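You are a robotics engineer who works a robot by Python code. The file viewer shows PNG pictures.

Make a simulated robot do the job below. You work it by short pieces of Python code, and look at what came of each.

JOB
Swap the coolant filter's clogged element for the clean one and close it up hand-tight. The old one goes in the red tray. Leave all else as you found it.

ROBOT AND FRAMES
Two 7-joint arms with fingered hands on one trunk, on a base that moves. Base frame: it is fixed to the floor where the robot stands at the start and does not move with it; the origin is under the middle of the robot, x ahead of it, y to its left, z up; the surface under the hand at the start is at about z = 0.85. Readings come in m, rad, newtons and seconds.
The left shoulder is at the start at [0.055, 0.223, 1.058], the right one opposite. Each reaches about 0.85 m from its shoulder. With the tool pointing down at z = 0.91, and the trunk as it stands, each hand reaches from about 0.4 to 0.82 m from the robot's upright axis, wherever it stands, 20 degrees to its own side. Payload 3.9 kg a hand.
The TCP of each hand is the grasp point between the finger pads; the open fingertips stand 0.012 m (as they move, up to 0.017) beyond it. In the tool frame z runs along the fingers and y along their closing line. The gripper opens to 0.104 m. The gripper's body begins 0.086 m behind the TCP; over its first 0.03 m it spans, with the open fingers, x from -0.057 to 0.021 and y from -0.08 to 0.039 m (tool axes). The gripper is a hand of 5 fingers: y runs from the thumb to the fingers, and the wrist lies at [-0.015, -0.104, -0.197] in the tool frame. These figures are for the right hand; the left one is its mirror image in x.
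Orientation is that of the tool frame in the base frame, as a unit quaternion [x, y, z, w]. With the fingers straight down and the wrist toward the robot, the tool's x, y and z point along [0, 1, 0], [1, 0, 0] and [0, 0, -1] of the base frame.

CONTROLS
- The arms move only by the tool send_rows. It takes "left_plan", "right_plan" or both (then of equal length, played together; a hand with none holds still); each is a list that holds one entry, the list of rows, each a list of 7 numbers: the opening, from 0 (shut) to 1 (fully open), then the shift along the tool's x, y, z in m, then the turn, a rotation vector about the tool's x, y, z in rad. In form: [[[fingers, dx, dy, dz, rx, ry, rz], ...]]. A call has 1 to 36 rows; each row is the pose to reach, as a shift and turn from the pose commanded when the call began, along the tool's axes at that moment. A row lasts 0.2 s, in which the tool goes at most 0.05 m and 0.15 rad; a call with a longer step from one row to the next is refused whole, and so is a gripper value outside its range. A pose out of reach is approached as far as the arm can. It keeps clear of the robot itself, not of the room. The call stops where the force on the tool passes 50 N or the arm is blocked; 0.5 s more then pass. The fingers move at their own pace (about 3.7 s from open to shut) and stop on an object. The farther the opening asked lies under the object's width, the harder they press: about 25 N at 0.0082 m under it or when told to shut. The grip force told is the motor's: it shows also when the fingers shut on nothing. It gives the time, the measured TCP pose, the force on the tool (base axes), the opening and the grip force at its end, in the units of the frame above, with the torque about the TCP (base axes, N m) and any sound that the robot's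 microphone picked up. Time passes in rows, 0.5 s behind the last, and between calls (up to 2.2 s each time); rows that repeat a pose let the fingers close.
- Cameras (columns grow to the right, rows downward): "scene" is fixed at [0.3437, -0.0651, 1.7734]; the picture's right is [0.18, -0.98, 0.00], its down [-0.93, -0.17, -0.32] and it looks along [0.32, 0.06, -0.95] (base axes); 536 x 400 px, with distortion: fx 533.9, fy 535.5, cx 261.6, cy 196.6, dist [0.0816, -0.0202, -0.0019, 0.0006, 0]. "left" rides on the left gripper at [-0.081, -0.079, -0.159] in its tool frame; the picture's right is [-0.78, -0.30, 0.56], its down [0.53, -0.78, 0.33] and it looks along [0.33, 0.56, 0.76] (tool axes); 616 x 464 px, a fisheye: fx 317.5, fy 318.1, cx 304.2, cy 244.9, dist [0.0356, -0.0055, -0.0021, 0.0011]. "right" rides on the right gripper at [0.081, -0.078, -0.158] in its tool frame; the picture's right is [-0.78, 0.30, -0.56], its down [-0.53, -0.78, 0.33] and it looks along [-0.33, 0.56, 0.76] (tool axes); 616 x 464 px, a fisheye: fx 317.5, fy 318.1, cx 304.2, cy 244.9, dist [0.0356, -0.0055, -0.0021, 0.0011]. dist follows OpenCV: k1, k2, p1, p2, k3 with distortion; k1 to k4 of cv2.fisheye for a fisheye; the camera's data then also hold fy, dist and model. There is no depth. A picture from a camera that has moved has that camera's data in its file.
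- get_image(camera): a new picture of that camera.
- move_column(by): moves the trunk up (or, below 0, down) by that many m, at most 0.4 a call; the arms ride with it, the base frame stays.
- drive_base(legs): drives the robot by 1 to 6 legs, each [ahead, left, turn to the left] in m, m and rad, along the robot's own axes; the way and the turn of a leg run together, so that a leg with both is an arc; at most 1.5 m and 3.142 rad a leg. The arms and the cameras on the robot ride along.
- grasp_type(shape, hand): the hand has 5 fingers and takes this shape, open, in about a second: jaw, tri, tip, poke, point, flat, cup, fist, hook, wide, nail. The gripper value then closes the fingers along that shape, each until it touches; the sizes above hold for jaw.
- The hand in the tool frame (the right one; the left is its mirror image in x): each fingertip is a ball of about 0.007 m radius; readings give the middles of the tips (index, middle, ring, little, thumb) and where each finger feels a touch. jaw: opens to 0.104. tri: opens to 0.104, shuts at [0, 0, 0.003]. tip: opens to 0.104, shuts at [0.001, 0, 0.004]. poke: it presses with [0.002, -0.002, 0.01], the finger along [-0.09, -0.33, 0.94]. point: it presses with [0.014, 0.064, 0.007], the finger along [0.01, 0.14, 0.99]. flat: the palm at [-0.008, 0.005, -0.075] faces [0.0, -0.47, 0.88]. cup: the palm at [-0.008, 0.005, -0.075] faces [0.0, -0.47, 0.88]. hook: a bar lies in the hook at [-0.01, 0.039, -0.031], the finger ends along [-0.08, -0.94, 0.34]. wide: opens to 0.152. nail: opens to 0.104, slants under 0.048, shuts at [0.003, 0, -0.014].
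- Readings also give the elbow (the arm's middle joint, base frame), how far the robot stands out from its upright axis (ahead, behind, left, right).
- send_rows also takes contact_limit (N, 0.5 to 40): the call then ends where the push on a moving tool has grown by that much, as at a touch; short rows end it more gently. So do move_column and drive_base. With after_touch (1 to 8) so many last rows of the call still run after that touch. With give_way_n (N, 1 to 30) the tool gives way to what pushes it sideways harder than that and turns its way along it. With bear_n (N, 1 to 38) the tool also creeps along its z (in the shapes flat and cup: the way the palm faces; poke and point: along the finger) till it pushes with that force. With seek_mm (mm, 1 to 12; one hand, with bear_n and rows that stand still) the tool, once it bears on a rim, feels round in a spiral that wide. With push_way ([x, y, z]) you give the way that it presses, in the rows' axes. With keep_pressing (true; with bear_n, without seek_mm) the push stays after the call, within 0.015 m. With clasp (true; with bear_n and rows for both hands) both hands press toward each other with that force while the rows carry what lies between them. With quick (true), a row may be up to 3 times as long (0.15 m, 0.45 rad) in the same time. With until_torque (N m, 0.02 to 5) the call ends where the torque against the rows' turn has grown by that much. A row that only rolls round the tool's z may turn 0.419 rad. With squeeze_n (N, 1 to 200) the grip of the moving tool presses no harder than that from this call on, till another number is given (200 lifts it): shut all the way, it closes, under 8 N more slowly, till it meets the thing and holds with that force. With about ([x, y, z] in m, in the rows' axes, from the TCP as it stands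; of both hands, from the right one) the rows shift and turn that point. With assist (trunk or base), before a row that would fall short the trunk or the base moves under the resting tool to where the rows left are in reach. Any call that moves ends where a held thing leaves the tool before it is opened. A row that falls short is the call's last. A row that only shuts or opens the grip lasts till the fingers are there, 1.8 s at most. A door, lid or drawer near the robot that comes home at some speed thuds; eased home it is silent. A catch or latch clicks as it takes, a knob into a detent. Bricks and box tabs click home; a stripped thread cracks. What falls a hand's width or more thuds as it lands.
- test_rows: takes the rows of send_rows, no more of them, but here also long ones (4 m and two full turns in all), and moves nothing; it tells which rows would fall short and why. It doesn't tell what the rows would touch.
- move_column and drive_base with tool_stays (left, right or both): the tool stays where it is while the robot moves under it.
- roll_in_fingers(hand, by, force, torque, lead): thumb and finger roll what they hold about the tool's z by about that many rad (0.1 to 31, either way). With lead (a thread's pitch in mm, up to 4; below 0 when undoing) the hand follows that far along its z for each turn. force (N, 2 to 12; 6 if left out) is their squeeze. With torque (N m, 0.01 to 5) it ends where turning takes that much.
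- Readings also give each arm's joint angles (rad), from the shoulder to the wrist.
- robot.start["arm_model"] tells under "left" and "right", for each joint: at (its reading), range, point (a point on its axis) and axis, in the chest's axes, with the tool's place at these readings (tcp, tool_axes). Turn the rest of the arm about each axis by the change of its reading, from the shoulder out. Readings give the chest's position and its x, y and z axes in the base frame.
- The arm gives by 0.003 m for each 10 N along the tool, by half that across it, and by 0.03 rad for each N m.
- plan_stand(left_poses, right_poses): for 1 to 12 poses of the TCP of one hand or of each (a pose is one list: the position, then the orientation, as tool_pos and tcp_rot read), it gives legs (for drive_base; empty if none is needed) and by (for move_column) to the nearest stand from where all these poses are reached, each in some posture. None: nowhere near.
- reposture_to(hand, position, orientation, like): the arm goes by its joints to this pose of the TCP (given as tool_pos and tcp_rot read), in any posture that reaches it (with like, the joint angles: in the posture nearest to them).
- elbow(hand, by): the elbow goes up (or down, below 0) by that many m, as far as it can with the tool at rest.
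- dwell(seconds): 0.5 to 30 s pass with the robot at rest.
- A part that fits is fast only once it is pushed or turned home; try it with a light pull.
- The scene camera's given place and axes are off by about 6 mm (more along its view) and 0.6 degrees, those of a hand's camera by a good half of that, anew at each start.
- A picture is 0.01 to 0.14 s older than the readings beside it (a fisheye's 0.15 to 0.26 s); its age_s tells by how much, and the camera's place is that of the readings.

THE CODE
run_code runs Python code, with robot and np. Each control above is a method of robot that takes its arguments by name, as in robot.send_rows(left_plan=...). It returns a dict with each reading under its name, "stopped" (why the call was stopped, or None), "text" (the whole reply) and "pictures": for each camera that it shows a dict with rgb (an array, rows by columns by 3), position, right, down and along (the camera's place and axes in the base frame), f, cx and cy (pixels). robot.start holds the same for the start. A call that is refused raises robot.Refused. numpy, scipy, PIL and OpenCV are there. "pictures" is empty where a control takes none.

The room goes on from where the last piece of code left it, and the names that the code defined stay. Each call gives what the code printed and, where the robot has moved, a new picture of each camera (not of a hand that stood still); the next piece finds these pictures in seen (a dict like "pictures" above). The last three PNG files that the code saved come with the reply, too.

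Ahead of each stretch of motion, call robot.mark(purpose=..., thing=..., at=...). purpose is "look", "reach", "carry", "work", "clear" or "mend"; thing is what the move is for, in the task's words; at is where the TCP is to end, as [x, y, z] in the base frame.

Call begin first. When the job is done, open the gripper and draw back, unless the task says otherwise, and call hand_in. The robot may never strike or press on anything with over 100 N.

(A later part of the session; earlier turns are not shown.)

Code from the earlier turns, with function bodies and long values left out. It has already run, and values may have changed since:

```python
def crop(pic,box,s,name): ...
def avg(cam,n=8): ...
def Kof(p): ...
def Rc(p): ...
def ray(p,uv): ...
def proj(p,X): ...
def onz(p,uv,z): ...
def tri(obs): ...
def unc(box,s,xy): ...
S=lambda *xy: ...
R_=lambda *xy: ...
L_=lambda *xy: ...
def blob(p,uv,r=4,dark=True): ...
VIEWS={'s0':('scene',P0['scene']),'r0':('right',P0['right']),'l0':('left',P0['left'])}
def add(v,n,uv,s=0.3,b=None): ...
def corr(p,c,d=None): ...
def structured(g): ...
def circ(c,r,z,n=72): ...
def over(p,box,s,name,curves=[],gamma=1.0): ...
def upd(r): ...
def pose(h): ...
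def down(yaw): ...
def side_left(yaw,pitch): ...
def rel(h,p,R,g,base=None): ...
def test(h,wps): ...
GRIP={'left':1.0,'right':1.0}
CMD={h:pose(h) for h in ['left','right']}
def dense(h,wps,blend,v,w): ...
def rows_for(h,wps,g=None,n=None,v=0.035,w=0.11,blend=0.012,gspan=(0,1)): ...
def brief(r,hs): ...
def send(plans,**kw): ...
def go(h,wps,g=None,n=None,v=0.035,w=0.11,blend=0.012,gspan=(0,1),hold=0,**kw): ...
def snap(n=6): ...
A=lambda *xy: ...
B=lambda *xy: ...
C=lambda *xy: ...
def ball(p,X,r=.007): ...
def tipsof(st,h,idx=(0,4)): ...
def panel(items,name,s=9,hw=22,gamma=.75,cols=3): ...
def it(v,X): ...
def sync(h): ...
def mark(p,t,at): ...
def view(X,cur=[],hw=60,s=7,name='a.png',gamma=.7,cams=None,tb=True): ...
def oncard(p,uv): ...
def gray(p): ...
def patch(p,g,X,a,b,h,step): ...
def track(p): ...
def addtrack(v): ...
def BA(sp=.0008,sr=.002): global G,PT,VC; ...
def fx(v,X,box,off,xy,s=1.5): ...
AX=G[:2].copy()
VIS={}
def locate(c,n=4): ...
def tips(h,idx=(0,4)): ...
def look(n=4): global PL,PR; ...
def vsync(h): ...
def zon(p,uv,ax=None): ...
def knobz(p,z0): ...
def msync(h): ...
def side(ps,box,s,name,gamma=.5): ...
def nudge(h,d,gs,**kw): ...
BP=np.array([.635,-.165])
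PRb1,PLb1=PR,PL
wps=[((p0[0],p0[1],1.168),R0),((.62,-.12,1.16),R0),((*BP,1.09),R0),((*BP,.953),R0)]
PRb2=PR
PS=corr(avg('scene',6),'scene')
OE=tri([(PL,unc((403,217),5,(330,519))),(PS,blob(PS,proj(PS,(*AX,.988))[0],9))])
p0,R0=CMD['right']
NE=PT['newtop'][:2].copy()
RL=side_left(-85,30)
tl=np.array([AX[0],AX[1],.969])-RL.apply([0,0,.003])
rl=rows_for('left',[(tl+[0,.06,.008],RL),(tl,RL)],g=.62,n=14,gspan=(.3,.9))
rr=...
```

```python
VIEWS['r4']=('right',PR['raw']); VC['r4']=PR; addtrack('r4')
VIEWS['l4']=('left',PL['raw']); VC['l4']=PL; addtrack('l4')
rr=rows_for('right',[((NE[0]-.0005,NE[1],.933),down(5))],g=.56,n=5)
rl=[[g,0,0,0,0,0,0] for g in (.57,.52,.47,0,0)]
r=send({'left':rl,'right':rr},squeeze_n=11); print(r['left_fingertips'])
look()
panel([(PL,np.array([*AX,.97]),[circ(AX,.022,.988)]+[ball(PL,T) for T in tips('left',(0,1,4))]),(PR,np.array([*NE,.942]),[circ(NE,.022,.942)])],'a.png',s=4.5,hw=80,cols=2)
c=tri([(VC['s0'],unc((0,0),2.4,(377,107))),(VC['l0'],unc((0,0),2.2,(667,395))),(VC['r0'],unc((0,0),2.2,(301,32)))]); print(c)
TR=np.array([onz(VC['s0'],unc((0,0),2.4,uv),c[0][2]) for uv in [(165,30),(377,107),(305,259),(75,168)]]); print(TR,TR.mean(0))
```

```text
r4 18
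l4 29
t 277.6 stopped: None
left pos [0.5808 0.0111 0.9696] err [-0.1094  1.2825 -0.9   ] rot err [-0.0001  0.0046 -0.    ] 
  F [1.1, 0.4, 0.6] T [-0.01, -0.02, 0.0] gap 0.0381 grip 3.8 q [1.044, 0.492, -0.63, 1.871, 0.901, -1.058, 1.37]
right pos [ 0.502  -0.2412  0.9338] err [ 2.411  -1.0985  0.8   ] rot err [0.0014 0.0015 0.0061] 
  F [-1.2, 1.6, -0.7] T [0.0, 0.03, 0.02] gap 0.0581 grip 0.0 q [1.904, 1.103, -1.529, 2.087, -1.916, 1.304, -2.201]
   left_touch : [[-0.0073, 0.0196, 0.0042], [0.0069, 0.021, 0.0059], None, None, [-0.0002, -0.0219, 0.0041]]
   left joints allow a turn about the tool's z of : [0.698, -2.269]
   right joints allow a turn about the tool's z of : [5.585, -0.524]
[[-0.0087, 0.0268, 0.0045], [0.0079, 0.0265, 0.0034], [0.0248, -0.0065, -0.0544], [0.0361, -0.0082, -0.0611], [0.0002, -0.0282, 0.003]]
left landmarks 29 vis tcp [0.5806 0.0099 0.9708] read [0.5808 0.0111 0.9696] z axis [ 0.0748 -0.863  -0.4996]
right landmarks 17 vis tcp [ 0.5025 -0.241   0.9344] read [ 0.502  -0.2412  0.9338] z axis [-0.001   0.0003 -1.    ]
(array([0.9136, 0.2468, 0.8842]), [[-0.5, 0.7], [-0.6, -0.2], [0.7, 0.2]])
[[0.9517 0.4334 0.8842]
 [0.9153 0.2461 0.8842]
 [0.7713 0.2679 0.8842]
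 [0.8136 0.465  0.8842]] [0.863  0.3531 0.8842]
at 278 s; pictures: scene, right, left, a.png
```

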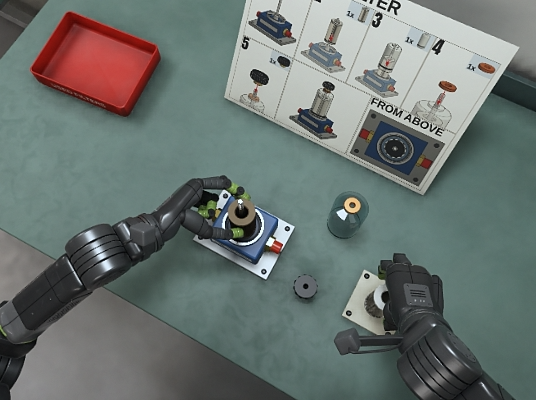

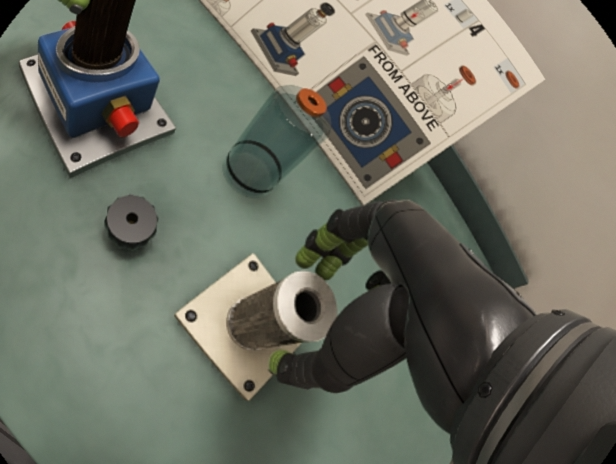

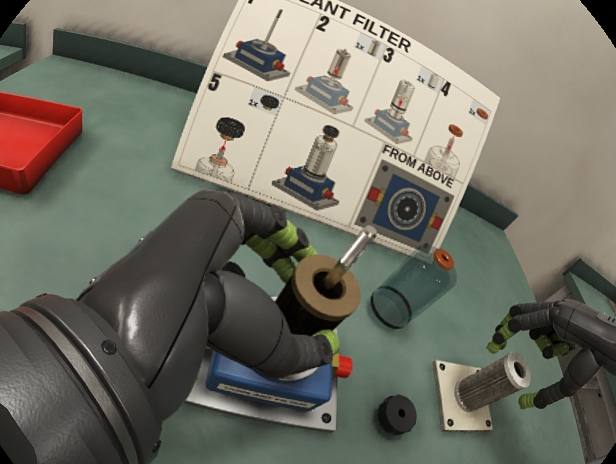

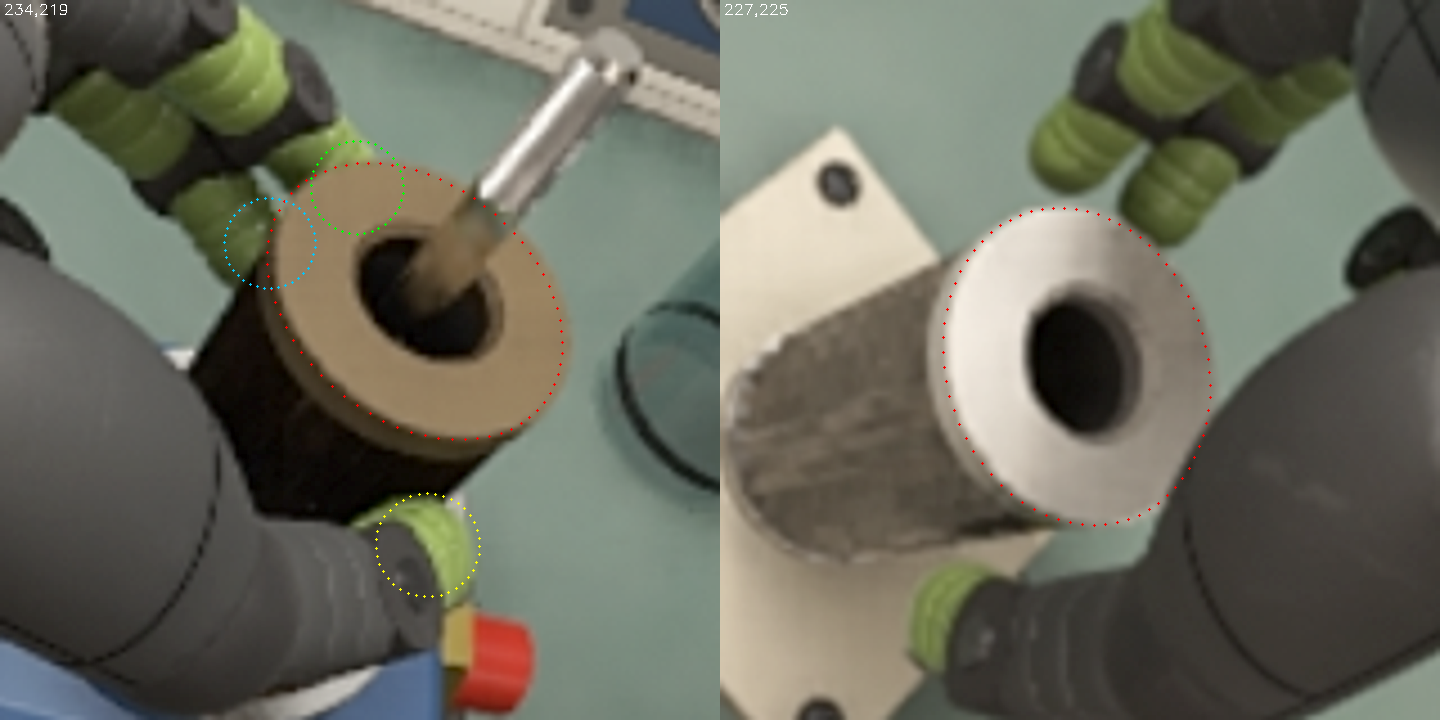

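```python
PLe0=PL
TP=np.array([.853,.335])
mark('carry',"the clogged element",(*TP,.918))
p0,R0=CMD['left']
rw=[[0,0,0,0,0,0,0]]+rows_for('left',[(p0+[0,0,.04],R0)],n=7)
r=send({'left':rw}); print(r['left_fingertips'])
look(); side([PLe0,PL],(240,215,390,400),4.5,'a.png',.6)
```

```text
t 279.7 stopped: None
left pos [0.5808 0.0107 1.0102] err [-0.1094  0.8825 -0.3   ] rot err [ 0.0007  0.0039 -0.0013] 
  F [-0.4, -0.4, 0.3] T [-0.01, 0.0, 0.01] gap 0.0365 grip 11.0 q [1.138, 0.473, -0.609, 1.862, 0.939, -1.141, 1.398]
   left_touch : [[-0.0085, 0.0204, 0.003], [0.0072, 0.0196, 0.0048], None, None, [-0.0008, -0.022, 0.0037]]
   left joints allow a turn about the tool's z of : [3.491, -2.269]
[[-0.008, 0.0253, 0.0042], [0.0093, 0.0257, 0.0039], [0.025, -0.0052, -0.065], [0.037, -0.0058, -0.0709], [-0.0002, -0.0273, 0.0034]]
left landmarks 32 vis tcp [0.5804 0.0112 1.0103] read [0.5808 0.0107 1.0102] z axis [ 0.0742 -0.8618 -0.5018]
right landmarks 17 vis tcp [ 0.5024 -0.241   0.9349] read [ 0.5021 -0.2413  0.9341] z axis [-0.0006  0.0003 -1.    ]
at 280 s; pictures: scene, left, a.png
```

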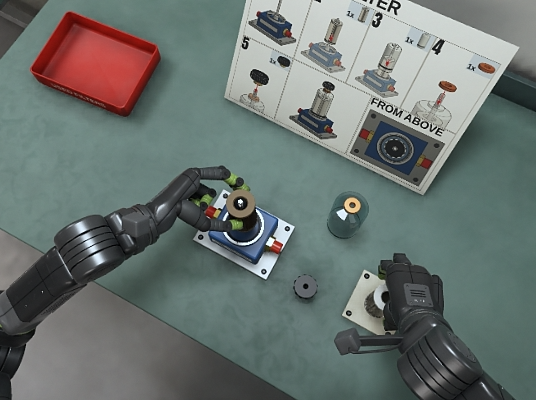

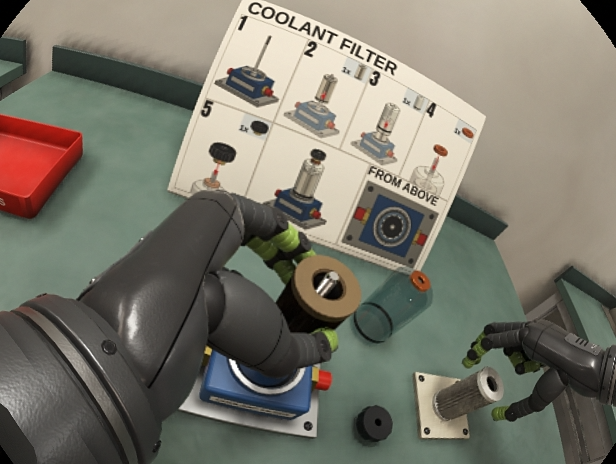

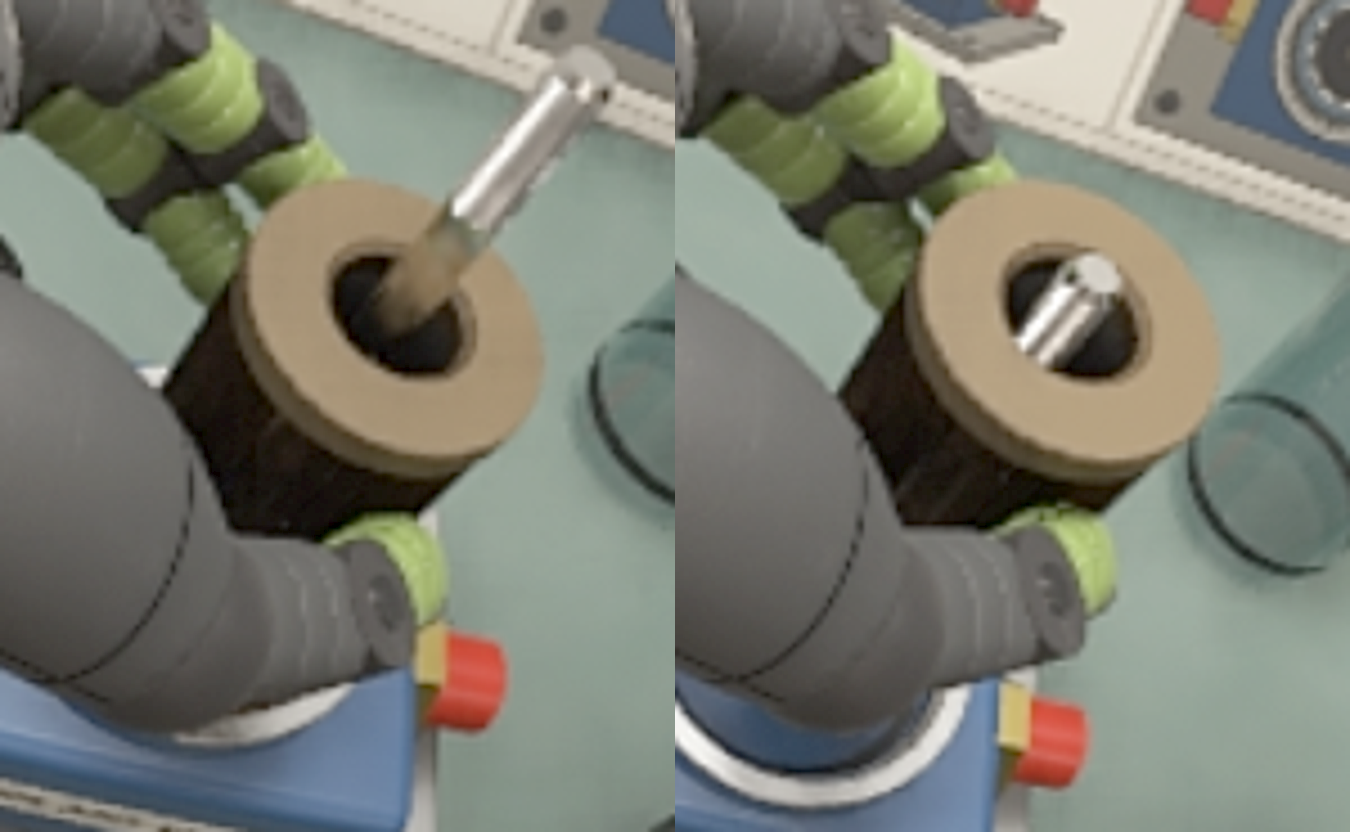

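```python
p0,R0=CMD['left']; RT=side_left(-30,30)
wps=[((p0[0],p0[1],1.135),R0),((.66,.11,1.125),side_left(-70,30)),((*TP,1.0),RT),((*TP,.932),RT)]
rw=rows_for('left',wps,n=25,blend=.010)
t=robot.test_rows(left_plan=[rw])['text']; print(t)
if t.startswith('every'):
    r=send({'left':rw})
    look(); side([PLe0,PL],(240,215,390,400),4.5,'a.png',.6)
    crop(robot.get_image(camera='scene')['pictures']['scene'],(0,0,200,160),5,'b.png')
```

```text
every row is in reach
left fingertips at the last pose, as now bent (base frame): [[0.872, 0.354, 0.936], [0.865, 0.358, 0.922], [0.791, 0.366, 0.943], [0.781, 0.371, 0.935], [0.842, 0.312, 0.93]]
t 285.7 stopped: None
left pos [0.8526 0.3372 0.9327] err [-0.4  2.2  0.7] rot err [0.0054 0.0008 0.0009] 
  F [0.1, 1.1, -1.0] T [0.0, 0.0, 0.02] gap 0.0365 grip 10.8 q [1.361, 0.412, -0.609, 0.754, 0.346, -0.689, 1.644]
   left_touch : [[-0.0078, 0.0196, 0.0026], [0.0077, 0.0195, 0.0057], None, None, [-0.001, -0.0218, 0.0044]]
   left joints allow a turn about the tool's z of : [0.698, -0.524]
left landmarks 0 vis tcp [0.8526 0.3372 0.9327] read [0.8526 0.3372 0.9327] z axis [ 0.75   -0.4296 -0.5029]
right landmarks 16 vis tcp [ 0.5024 -0.2404  0.9346] read [ 0.5021 -0.2407  0.9338] z axis [-0.0004  0.0002 -1.    ]
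at 286 s; pictures: scene, left, a.png, b.png
```

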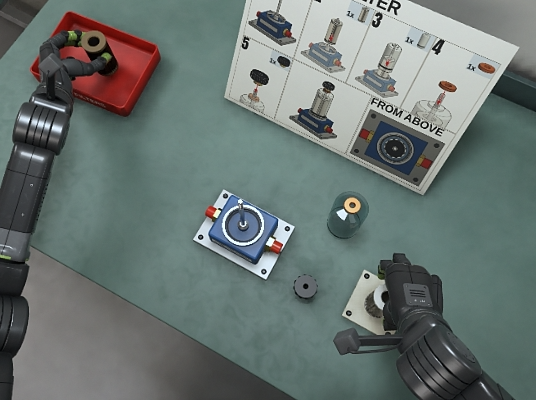

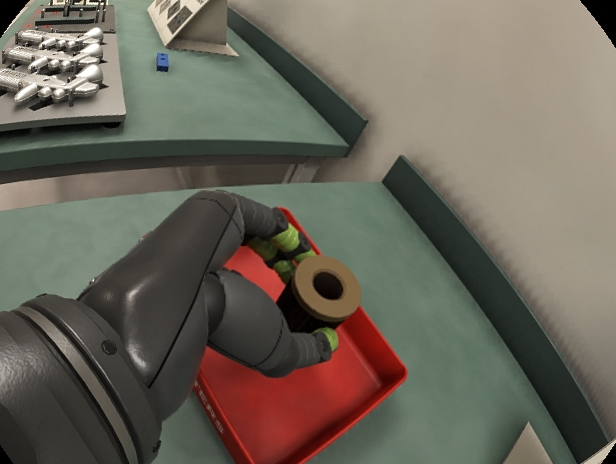

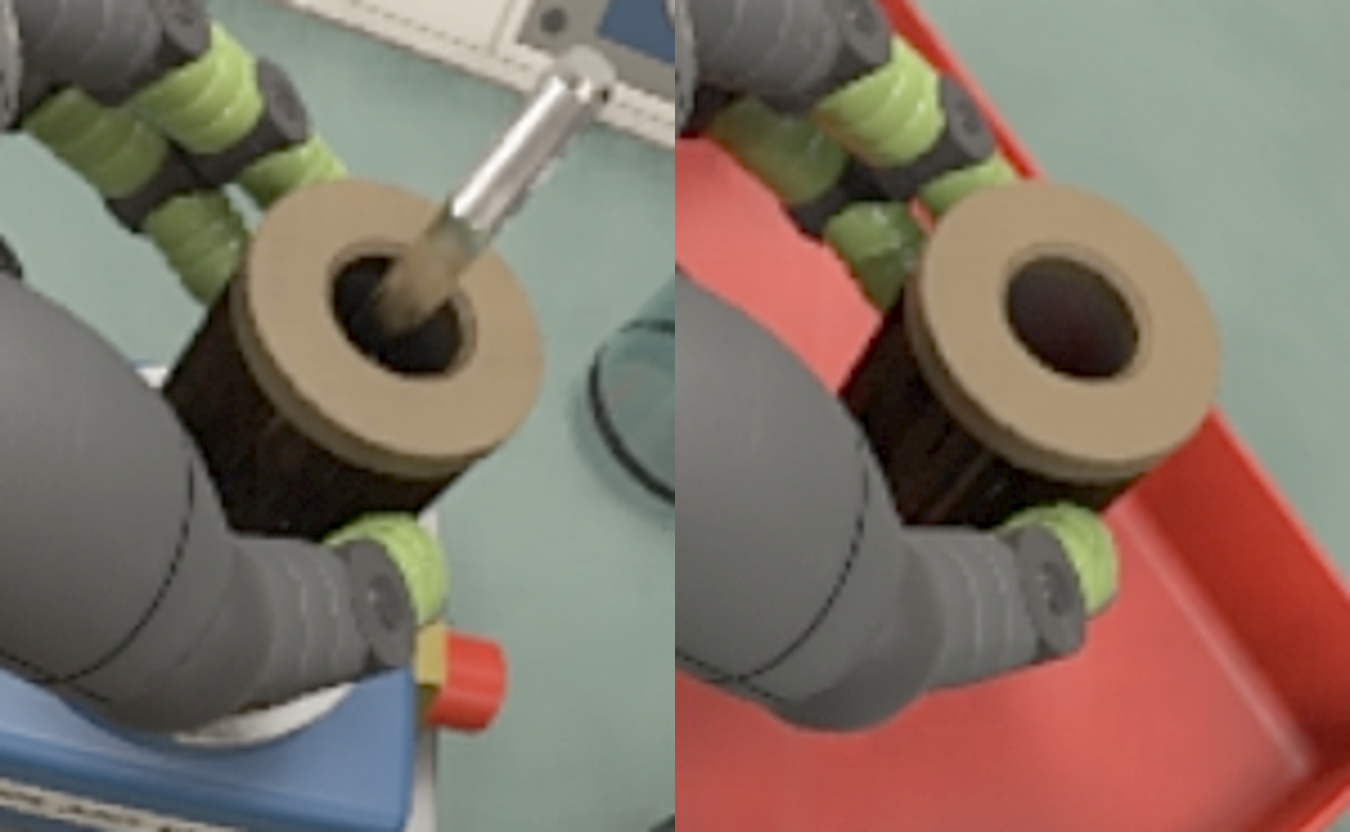

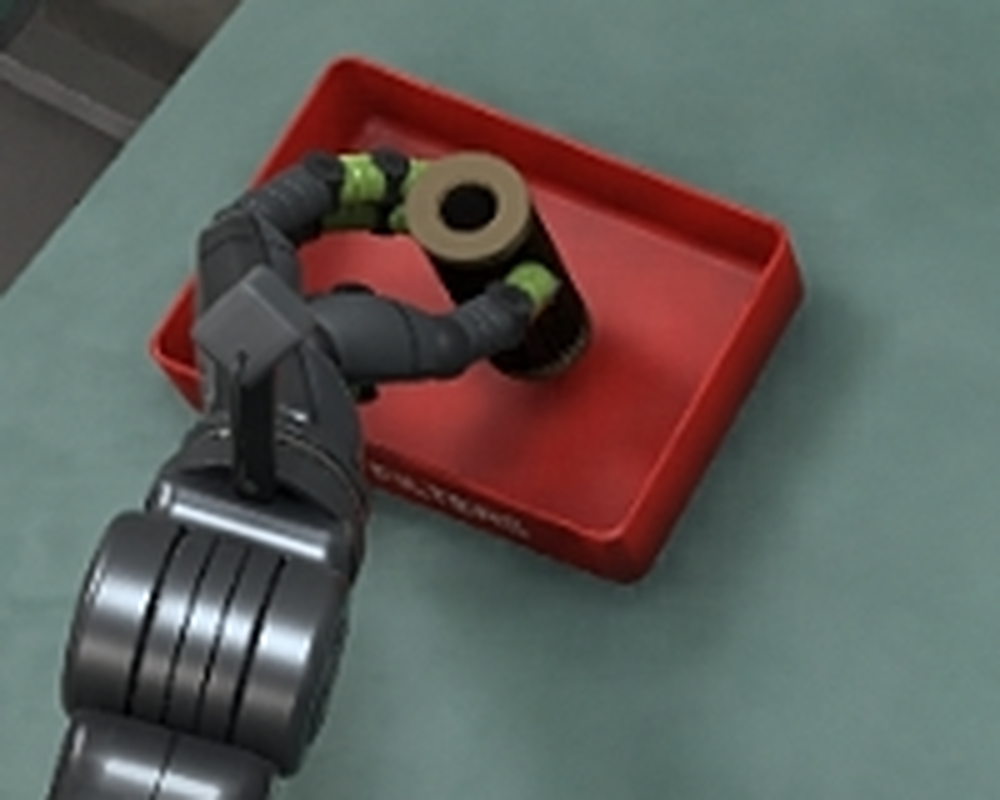

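```python
r=go('left',[((*TP,.910),RT)],n=10,contact_limit=3.0)
PS=corr(avg('scene',6),'scene')
over(PS,(205,185,285,265),11,'a.png',[circ(AX,.004,1.037),circ(AX,.008,.912)],.9)
look(); crop(PR,(10,0,190,180),5,'b.png')
```

```text
t 287.9 stopped: stopped in row 9 (left hand): the force on the tool changed by as much as was asked; the commanded pose now lies on the row's line, as far along as the tool got
left pos [0.8537 0.3372 0.917 ] err [0. 0. 0.] rot err [0. 0. 0.] 
  F [0.4, 0.7, 1.8] T [-0.01, -0.01, -0.02] gap 0.0367 grip 11.3 q [1.344, 0.4, -0.604, 0.733, 0.328, -0.658, 1.655]
   left_touch : [[-0.0079, 0.0196, 0.0025], [0.0071, 0.0191, 0.005], None, None, [-0.0015, -0.0215, 0.0038]]
   left joints allow a turn about the tool's z of : [1.047, -0.524]
   stopped in row 9 (left hand) : the force on the tool changed by as much as was asked; the commanded pose now lies on the row's line, as far along as the tool got
left landmarks 0 vis tcp [0.8537 0.3372 0.917 ] read [0.8537 0.3372 0.917 ] z axis [ 0.75   -0.4296 -0.5029]
right landmarks 16 vis tcp [ 0.5025 -0.2405  0.9343] read [ 0.5021 -0.2407  0.9336] z axis [-0.0005  0.0001 -1.    ]
at 288 s; pictures: scene, left, a.png, b.png
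```

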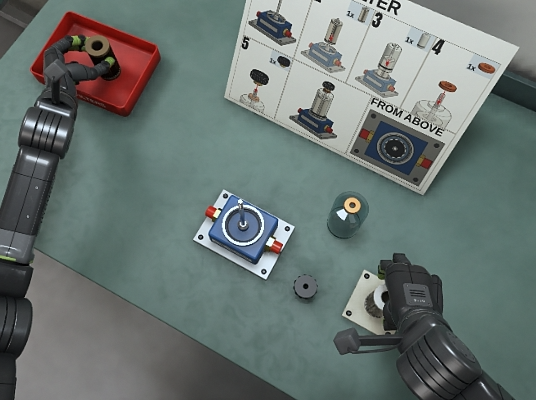

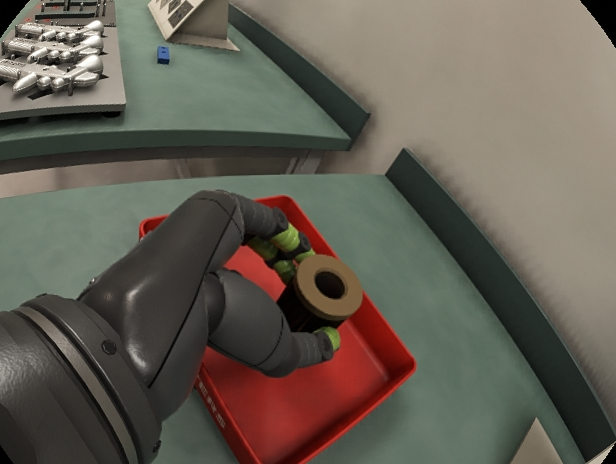

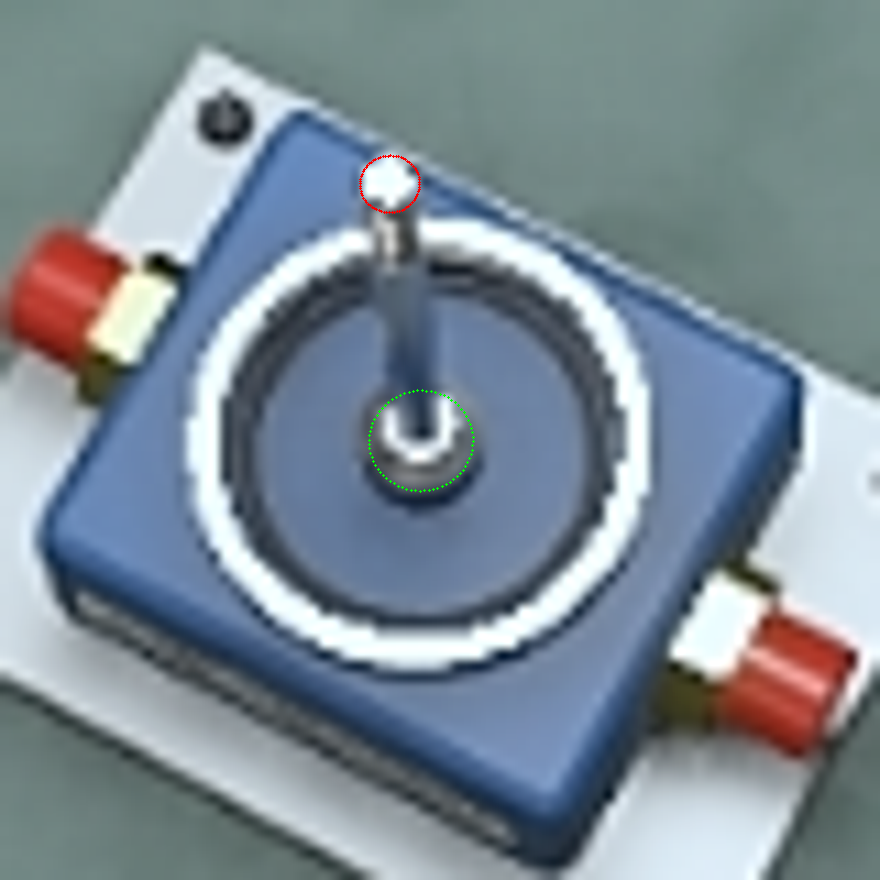

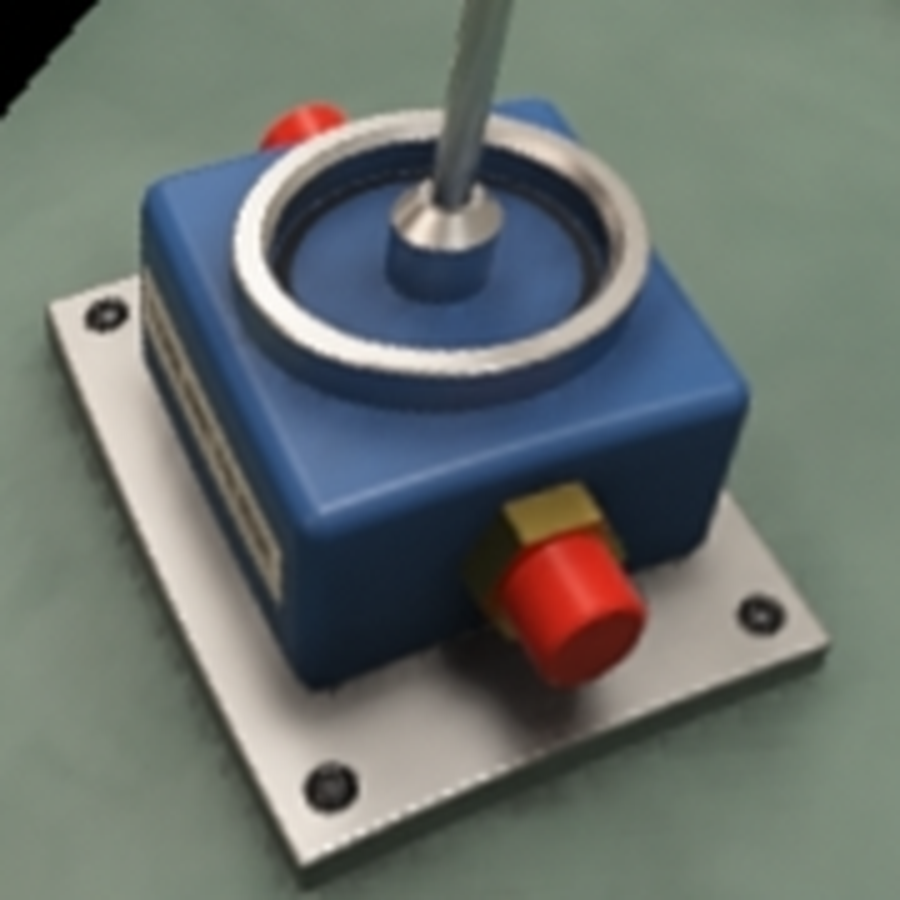

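```python
p0,R0=CMD['left']
LREST=(np.array([.645,.155,.985]),side_left(-100,30))
GRIP['left']=.68
rl=[[.68,0,0,0,0,0,0]]+rows_for('left',[(p0+[-.062,.034,.04],R0),LREST],n=15)
t=robot.test_rows(left_plan=[rl])['text']; print(t)
if t.startswith('every'):
    mark('clear',"the clogged element",LREST[0])
    r=send({'left':rl})
    mark('reach',"the clean element",(*NE,.934))
    r=nudge('right',(-.0012,.0004,0),(.51,.47,0,0,0),squeeze_n=11); print(r['right_fingertips'])
    look(); view((*NE,.93),[circ(NE,.022,.942)],hw=75,s=5)
```

```text
every row is in reach
left fingertips at the last pose, as now bent (base frame): [[0.667, 0.142, 0.992], [0.668, 0.152, 0.978], [0.652, 0.223, 0.997], [0.652, 0.234, 0.989], [0.617, 0.156, 0.987]]
t 292.6 stopped: None
left pos [0.6458 0.1536 0.9871] err [ 0.8 -1.4  2.1] rot err [-0.0006  0.0023 -0.    ] 
  F [0.4, 0.2, -0.1] T [0.01, -0.01, 0.01] gap 0.0724 grip 0.1 q [1.22, 0.606, -0.517, 1.272, 1.642, -1.176, 0.508]
   left joints allow a turn about the tool's z of : [1.222, -1.745]
t 295.1 stopped: None
right pos [ 0.5001 -0.2404  0.9328] err [ 1.711  -0.6985 -0.2   ] rot err [0.0014 0.0015 0.0061] 
  F [-0.1, 0.1, -0.8] T [0.03, 0.01, 0.02] gap 0.0375 grip 10.9 q [1.904, 1.103, -1.529, 2.093, -1.918, 1.306, -2.197]
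   left_mean force : [-0.06, 0.12, 0.08]
   right_mean force : [-0.04, -0.03, -0.01]
   right_touch : [[0.0072, 0.0212, 0.0041], [-0.0077, 0.0208, 0.0042], None, None, [-0.0001, -0.0213, 0.0034]]
   right joints allow a turn about the tool's z of : [5.585, -0.524]
[[0.0098, 0.0258, 0.0037], [-0.0083, 0.0262, 0.0039], [-0.024, -0.007, -0.0615], [-0.036, -0.0074, -0.0678], [-0.0005, -0.0257, 0.0027]]
left landmarks 37 vis tcp [0.6452 0.1521 0.9875] read [0.6458 0.1535 0.9869] z axis [-0.149  -0.8537 -0.499 ]
right landmarks 16 vis tcp [ 0.5003 -0.2396  0.9326] read [ 0.5001 -0.2404  0.9328] z axis [-0.0013  0.0015 -1.    ]
at 295 s; pictures: scene, right, left, a.png
```

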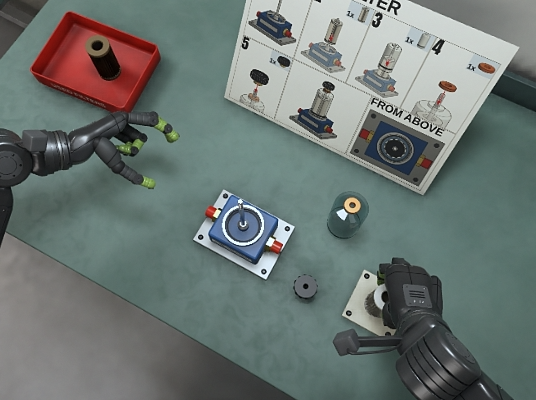

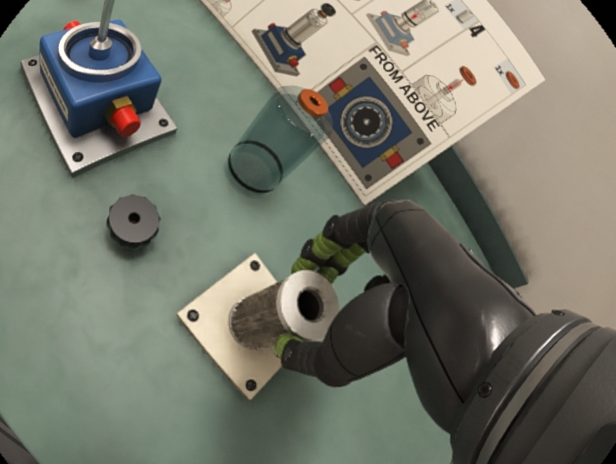

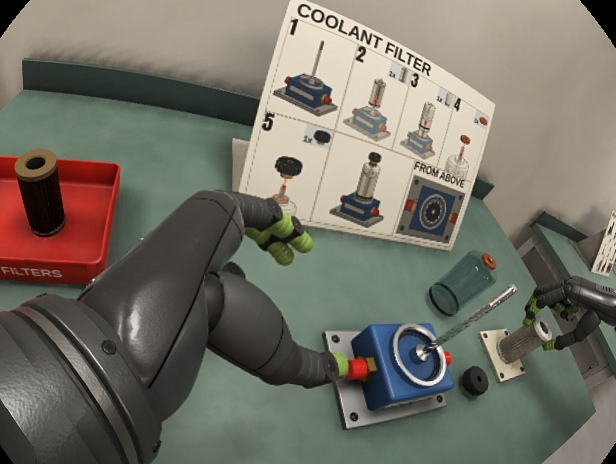

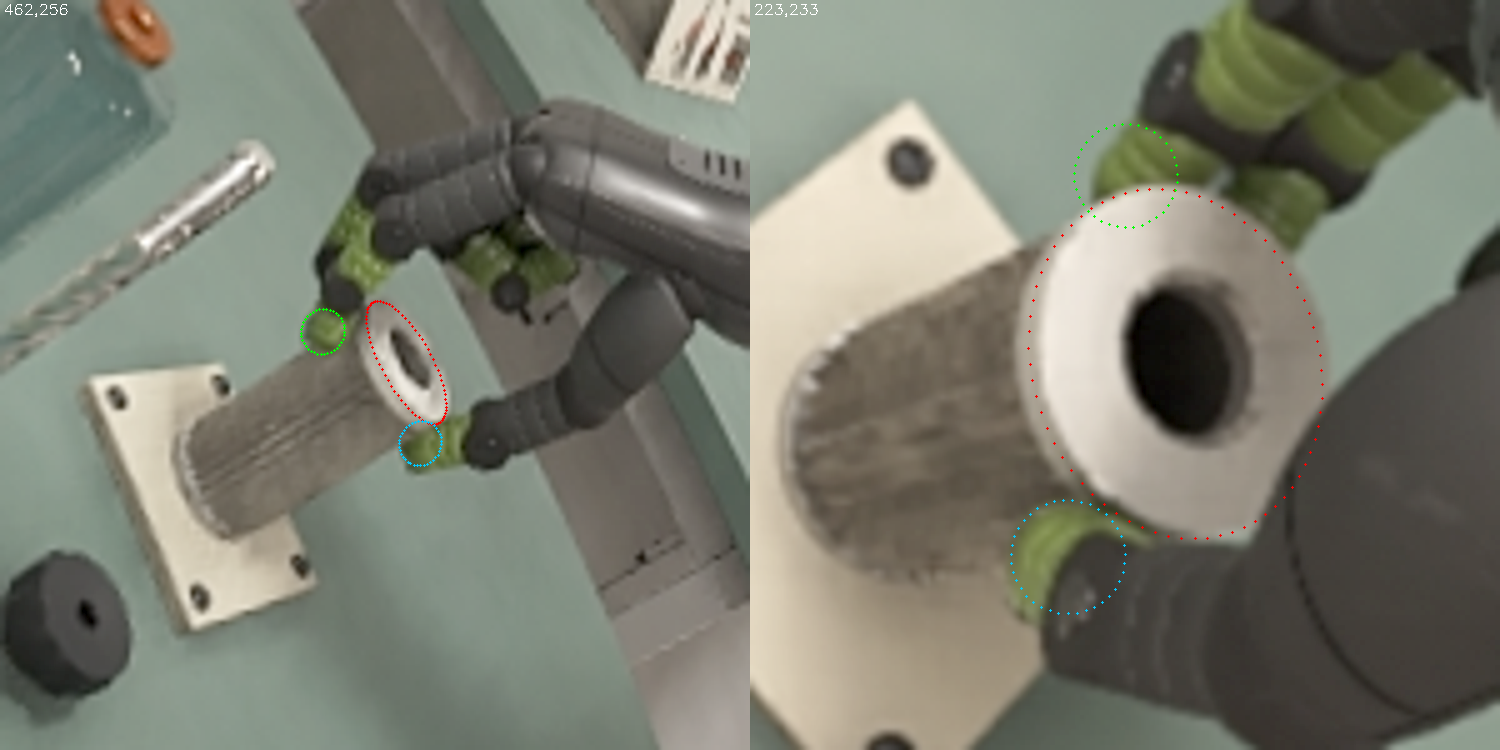

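```python
PRn0=PR; PLrod2=PL
VIEWS['l5']=('left',PL['raw']); VC['l5']=PL; addtrack('l5')
p0,R0=CMD['right']
wps=[(p0+[0,0,.11],R0),((.545,-.09,1.13),R0),((AX[0],AX[1],1.126),R0)]
rw=rows_for('right',wps,n=19,blend=.012)
t=robot.test_rows(right_plan=[rw])['text']; print(t)
if t.startswith('every'):
    mark('carry',"the clean element",(*AX,.979))
    r=send({'right':rw})
    look(); c=VIS['right'][0]
    view((*AX,1.06),[circ(AX,.022,c[2]-.074),circ(AX,.004,1.037),circ(AX,.022,c[2]+.0095)],hw=75,s=5)
    side([PRn0,PR],(215,255,350,365),5,'b.png',.8)
```

```text
l5 37
every row is in reach
right fingertips at the last pose, as now bent (base frame): [[0.606, 0.018, 1.122], [0.608, 0.0, 1.122], [0.576, -0.018, 1.188], [0.578, -0.03, 1.194], [0.555, 0.004, 1.123]]
t 299.9 stopped: None
right pos [0.581  0.0058 1.1248] err [-0.1358 -1.4293 -1.2   ] rot err [-0.     -0.      0.0061] 
  F [0.4, -0.5, -0.3] T [0.0, -0.02, -0.05] gap 0.0374 grip 11.2 q [2.206, 0.195, -1.429, 1.232, -1.735, 1.569, -2.194]
   right_touch : [[0.0062, 0.021, 0.0037], [-0.008, 0.0209, 0.0035], None, None, [-0.0017, -0.0207, 0.0033]]
   right joints allow a turn about the tool's z of : [1.047, -0.698]
left landmarks 36 vis tcp [0.6429 0.1565 0.9869] read [0.6438 0.1565 0.9861] z axis [-0.1483 -0.8542 -0.4984]
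right landmarks 23 vis tcp [0.5825 0.0071 1.1246] read [0.581  0.0058 1.1248] z axis [ 0.0014  0.0011 -1.    ]
at 300 s; pictures: scene, right, a.png, b.png
```

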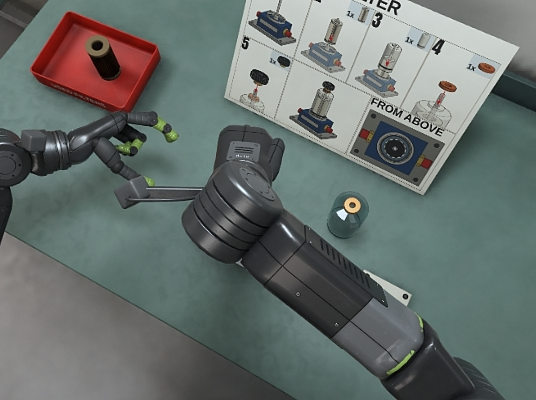

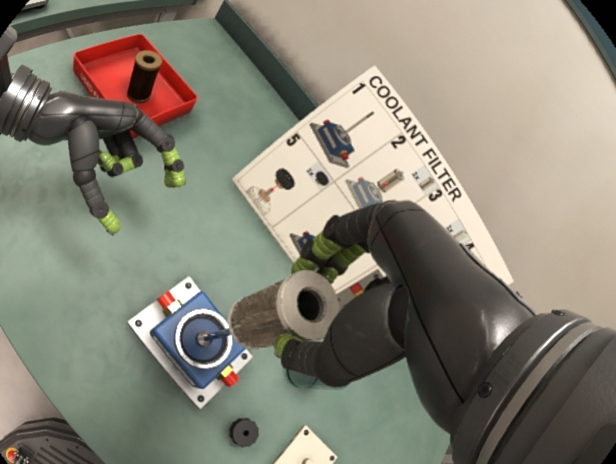

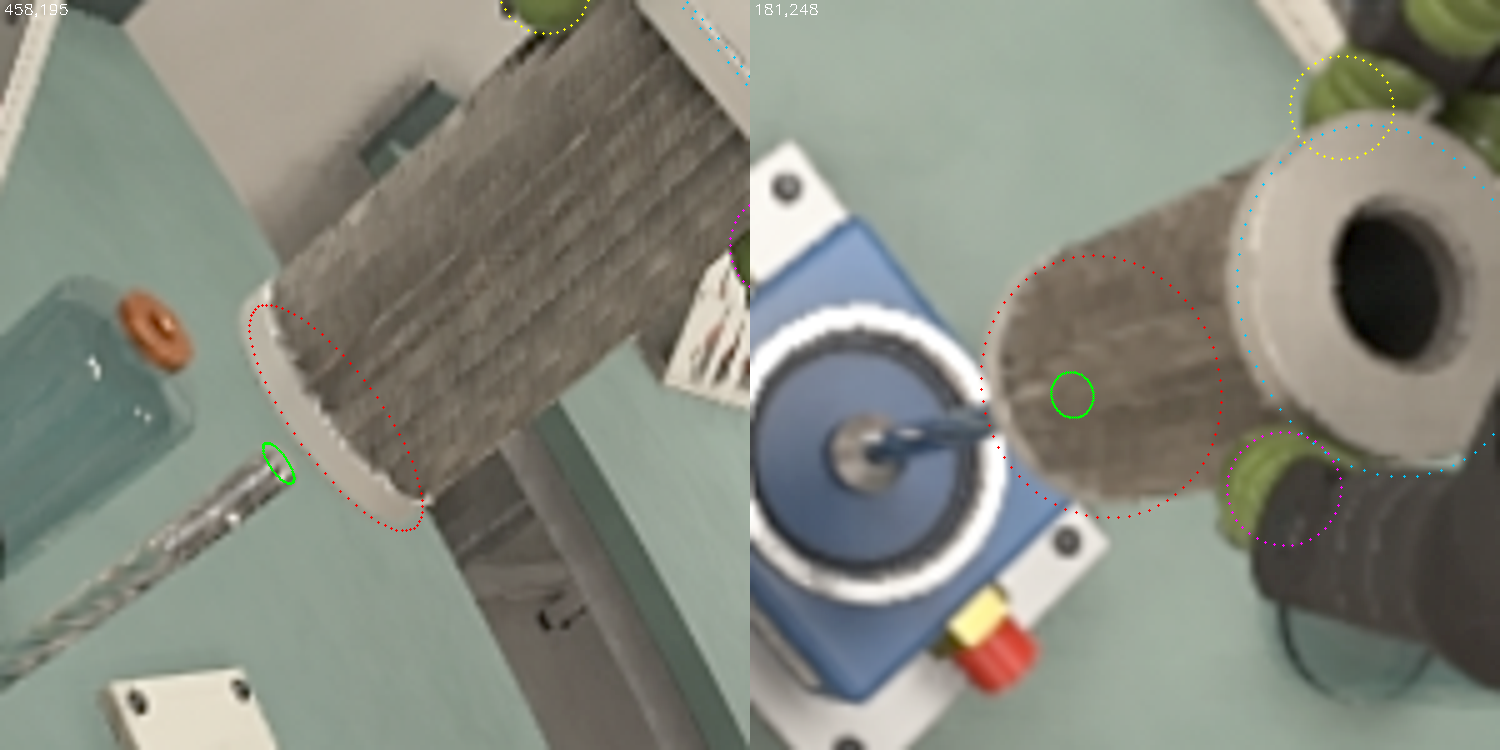

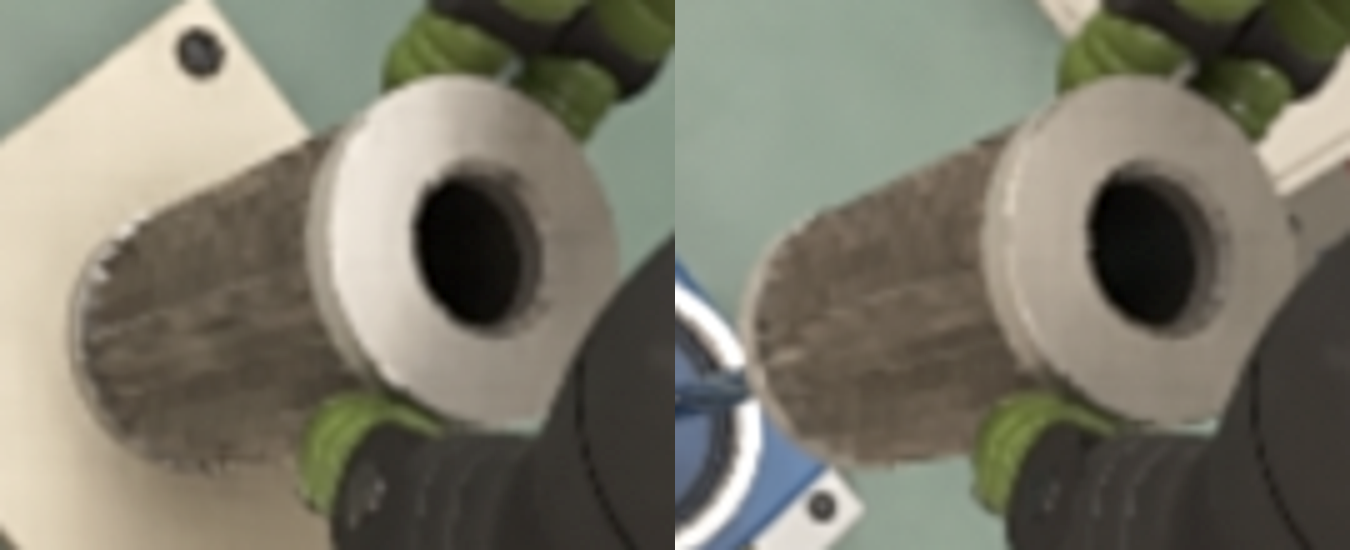

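```python
p0,R0=CMD['right']
r=go('right',[(p0+[-.0008,0,-.008],R0),((p0[0]-.0008,p0[1]-.0005,1.002),R0)],n=11,blend=.002)
look(); c=VIS['right'][0]
view((*AX,.96),[circ(AX,.022,c[2]-.074),circ(AX,.004,1.037),circ(AX,.022,c[2]+.0095)],hw=85,s=4.5)
```

```text
t 302.6 stopped: None
right pos [0.5812 0.0042 0.9994] err [ 0.8642 -2.5293 -2.6   ] rot err [-0.     -0.      0.0061] 
  F [0.4, 0.0, -0.9] T [0.01, 0.02, -0.01] gap 0.0363 grip 11.0 q [2.026, 0.291, -1.532, 1.511, -1.881, 1.436, -1.991]
   right_touch : [[0.0075, 0.0209, 0.0036], [-0.0082, 0.0203, 0.0041], None, None, [-0.0009, -0.0208, 0.0036]]
   right joints allow a turn about the tool's z of : [1.571, -0.698]
left landmarks 35 vis tcp [0.6428 0.1563 0.987 ] read [0.6437 0.1566 0.9862] z axis [-0.1482 -0.8542 -0.4984]
right landmarks 31 vis tcp [0.5822 0.0048 1.0001] read [0.5812 0.0042 0.9994] z axis [ 0.0008  0.0004 -1.    ]
at 303 s; pictures: scene, right, a.png
```

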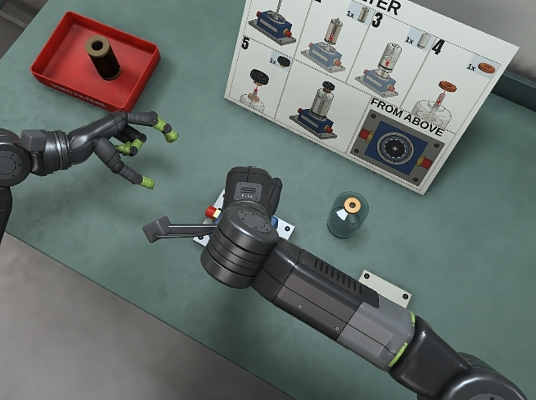

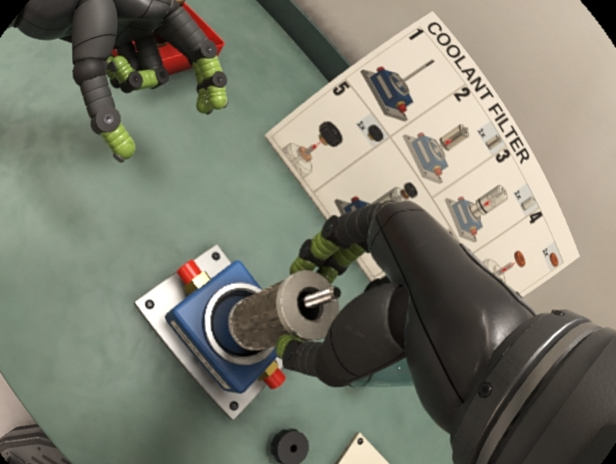

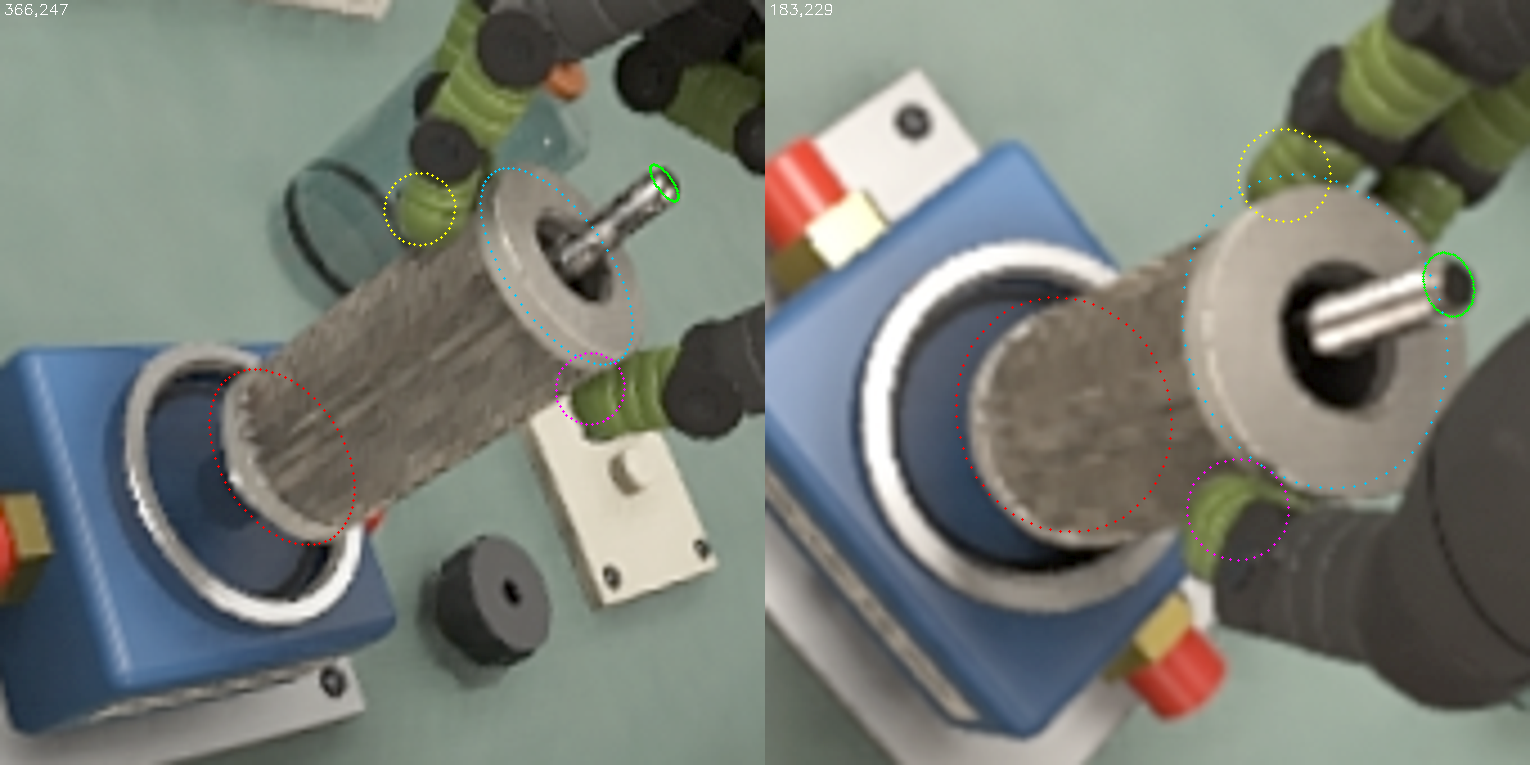

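```python
p0,R0=CMD['right']
r=go('right',[(p0+[0,.003,-.003],R0),(p0+[0,.003,-.027],R0)],n=12,blend=.001,contact_limit=5)
look(); c=VIS['right'][0]
view((*AX,.95),[circ(AX,.022,.905),circ(AX,.004,1.037),circ(AX,.022,.988)],hw=85,s=4.5)
```

```text
t 305.4 stopped: stopped in row 12 (right hand): the force on the tool changed by as much as was asked; the commanded pose now lies on the row's line, as far along as the tool got
right pos [0.5805 0.0091 0.9807] err [0. 0. 0.] rot err [0. 0. 0.] 
  F [1.0, -1.3, 0.8] T [0.01, -0.02, -0.03] gap 0.0362 grip 11.0 q [2.014, 0.288, -1.576, 1.529, -1.897, 1.4, -1.957]
   right_touch : [[0.0072, 0.0211, 0.0038], [-0.0081, 0.0214, 0.0038], None, None, [-0.001, -0.0205, 0.0029]]
   right joints allow a turn about the tool's z of : [1.571, -0.698]
   stopped in row 12 (right hand) : the force on the tool changed by as much as was asked; the commanded pose now lies on the row's line, as far along as the tool got
left landmarks 35 vis tcp [0.643  0.1564 0.9864] read [0.6438 0.1564 0.9861] z axis [-0.1488 -0.8537 -0.499 ]
right landmarks 31 vis tcp [0.5813 0.0086 0.9797] read [0.5805 0.0091 0.9807] z axis [-0.0011 -0.0002 -1.    ]
at 305 s; pictures: scene, right, a.png
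```

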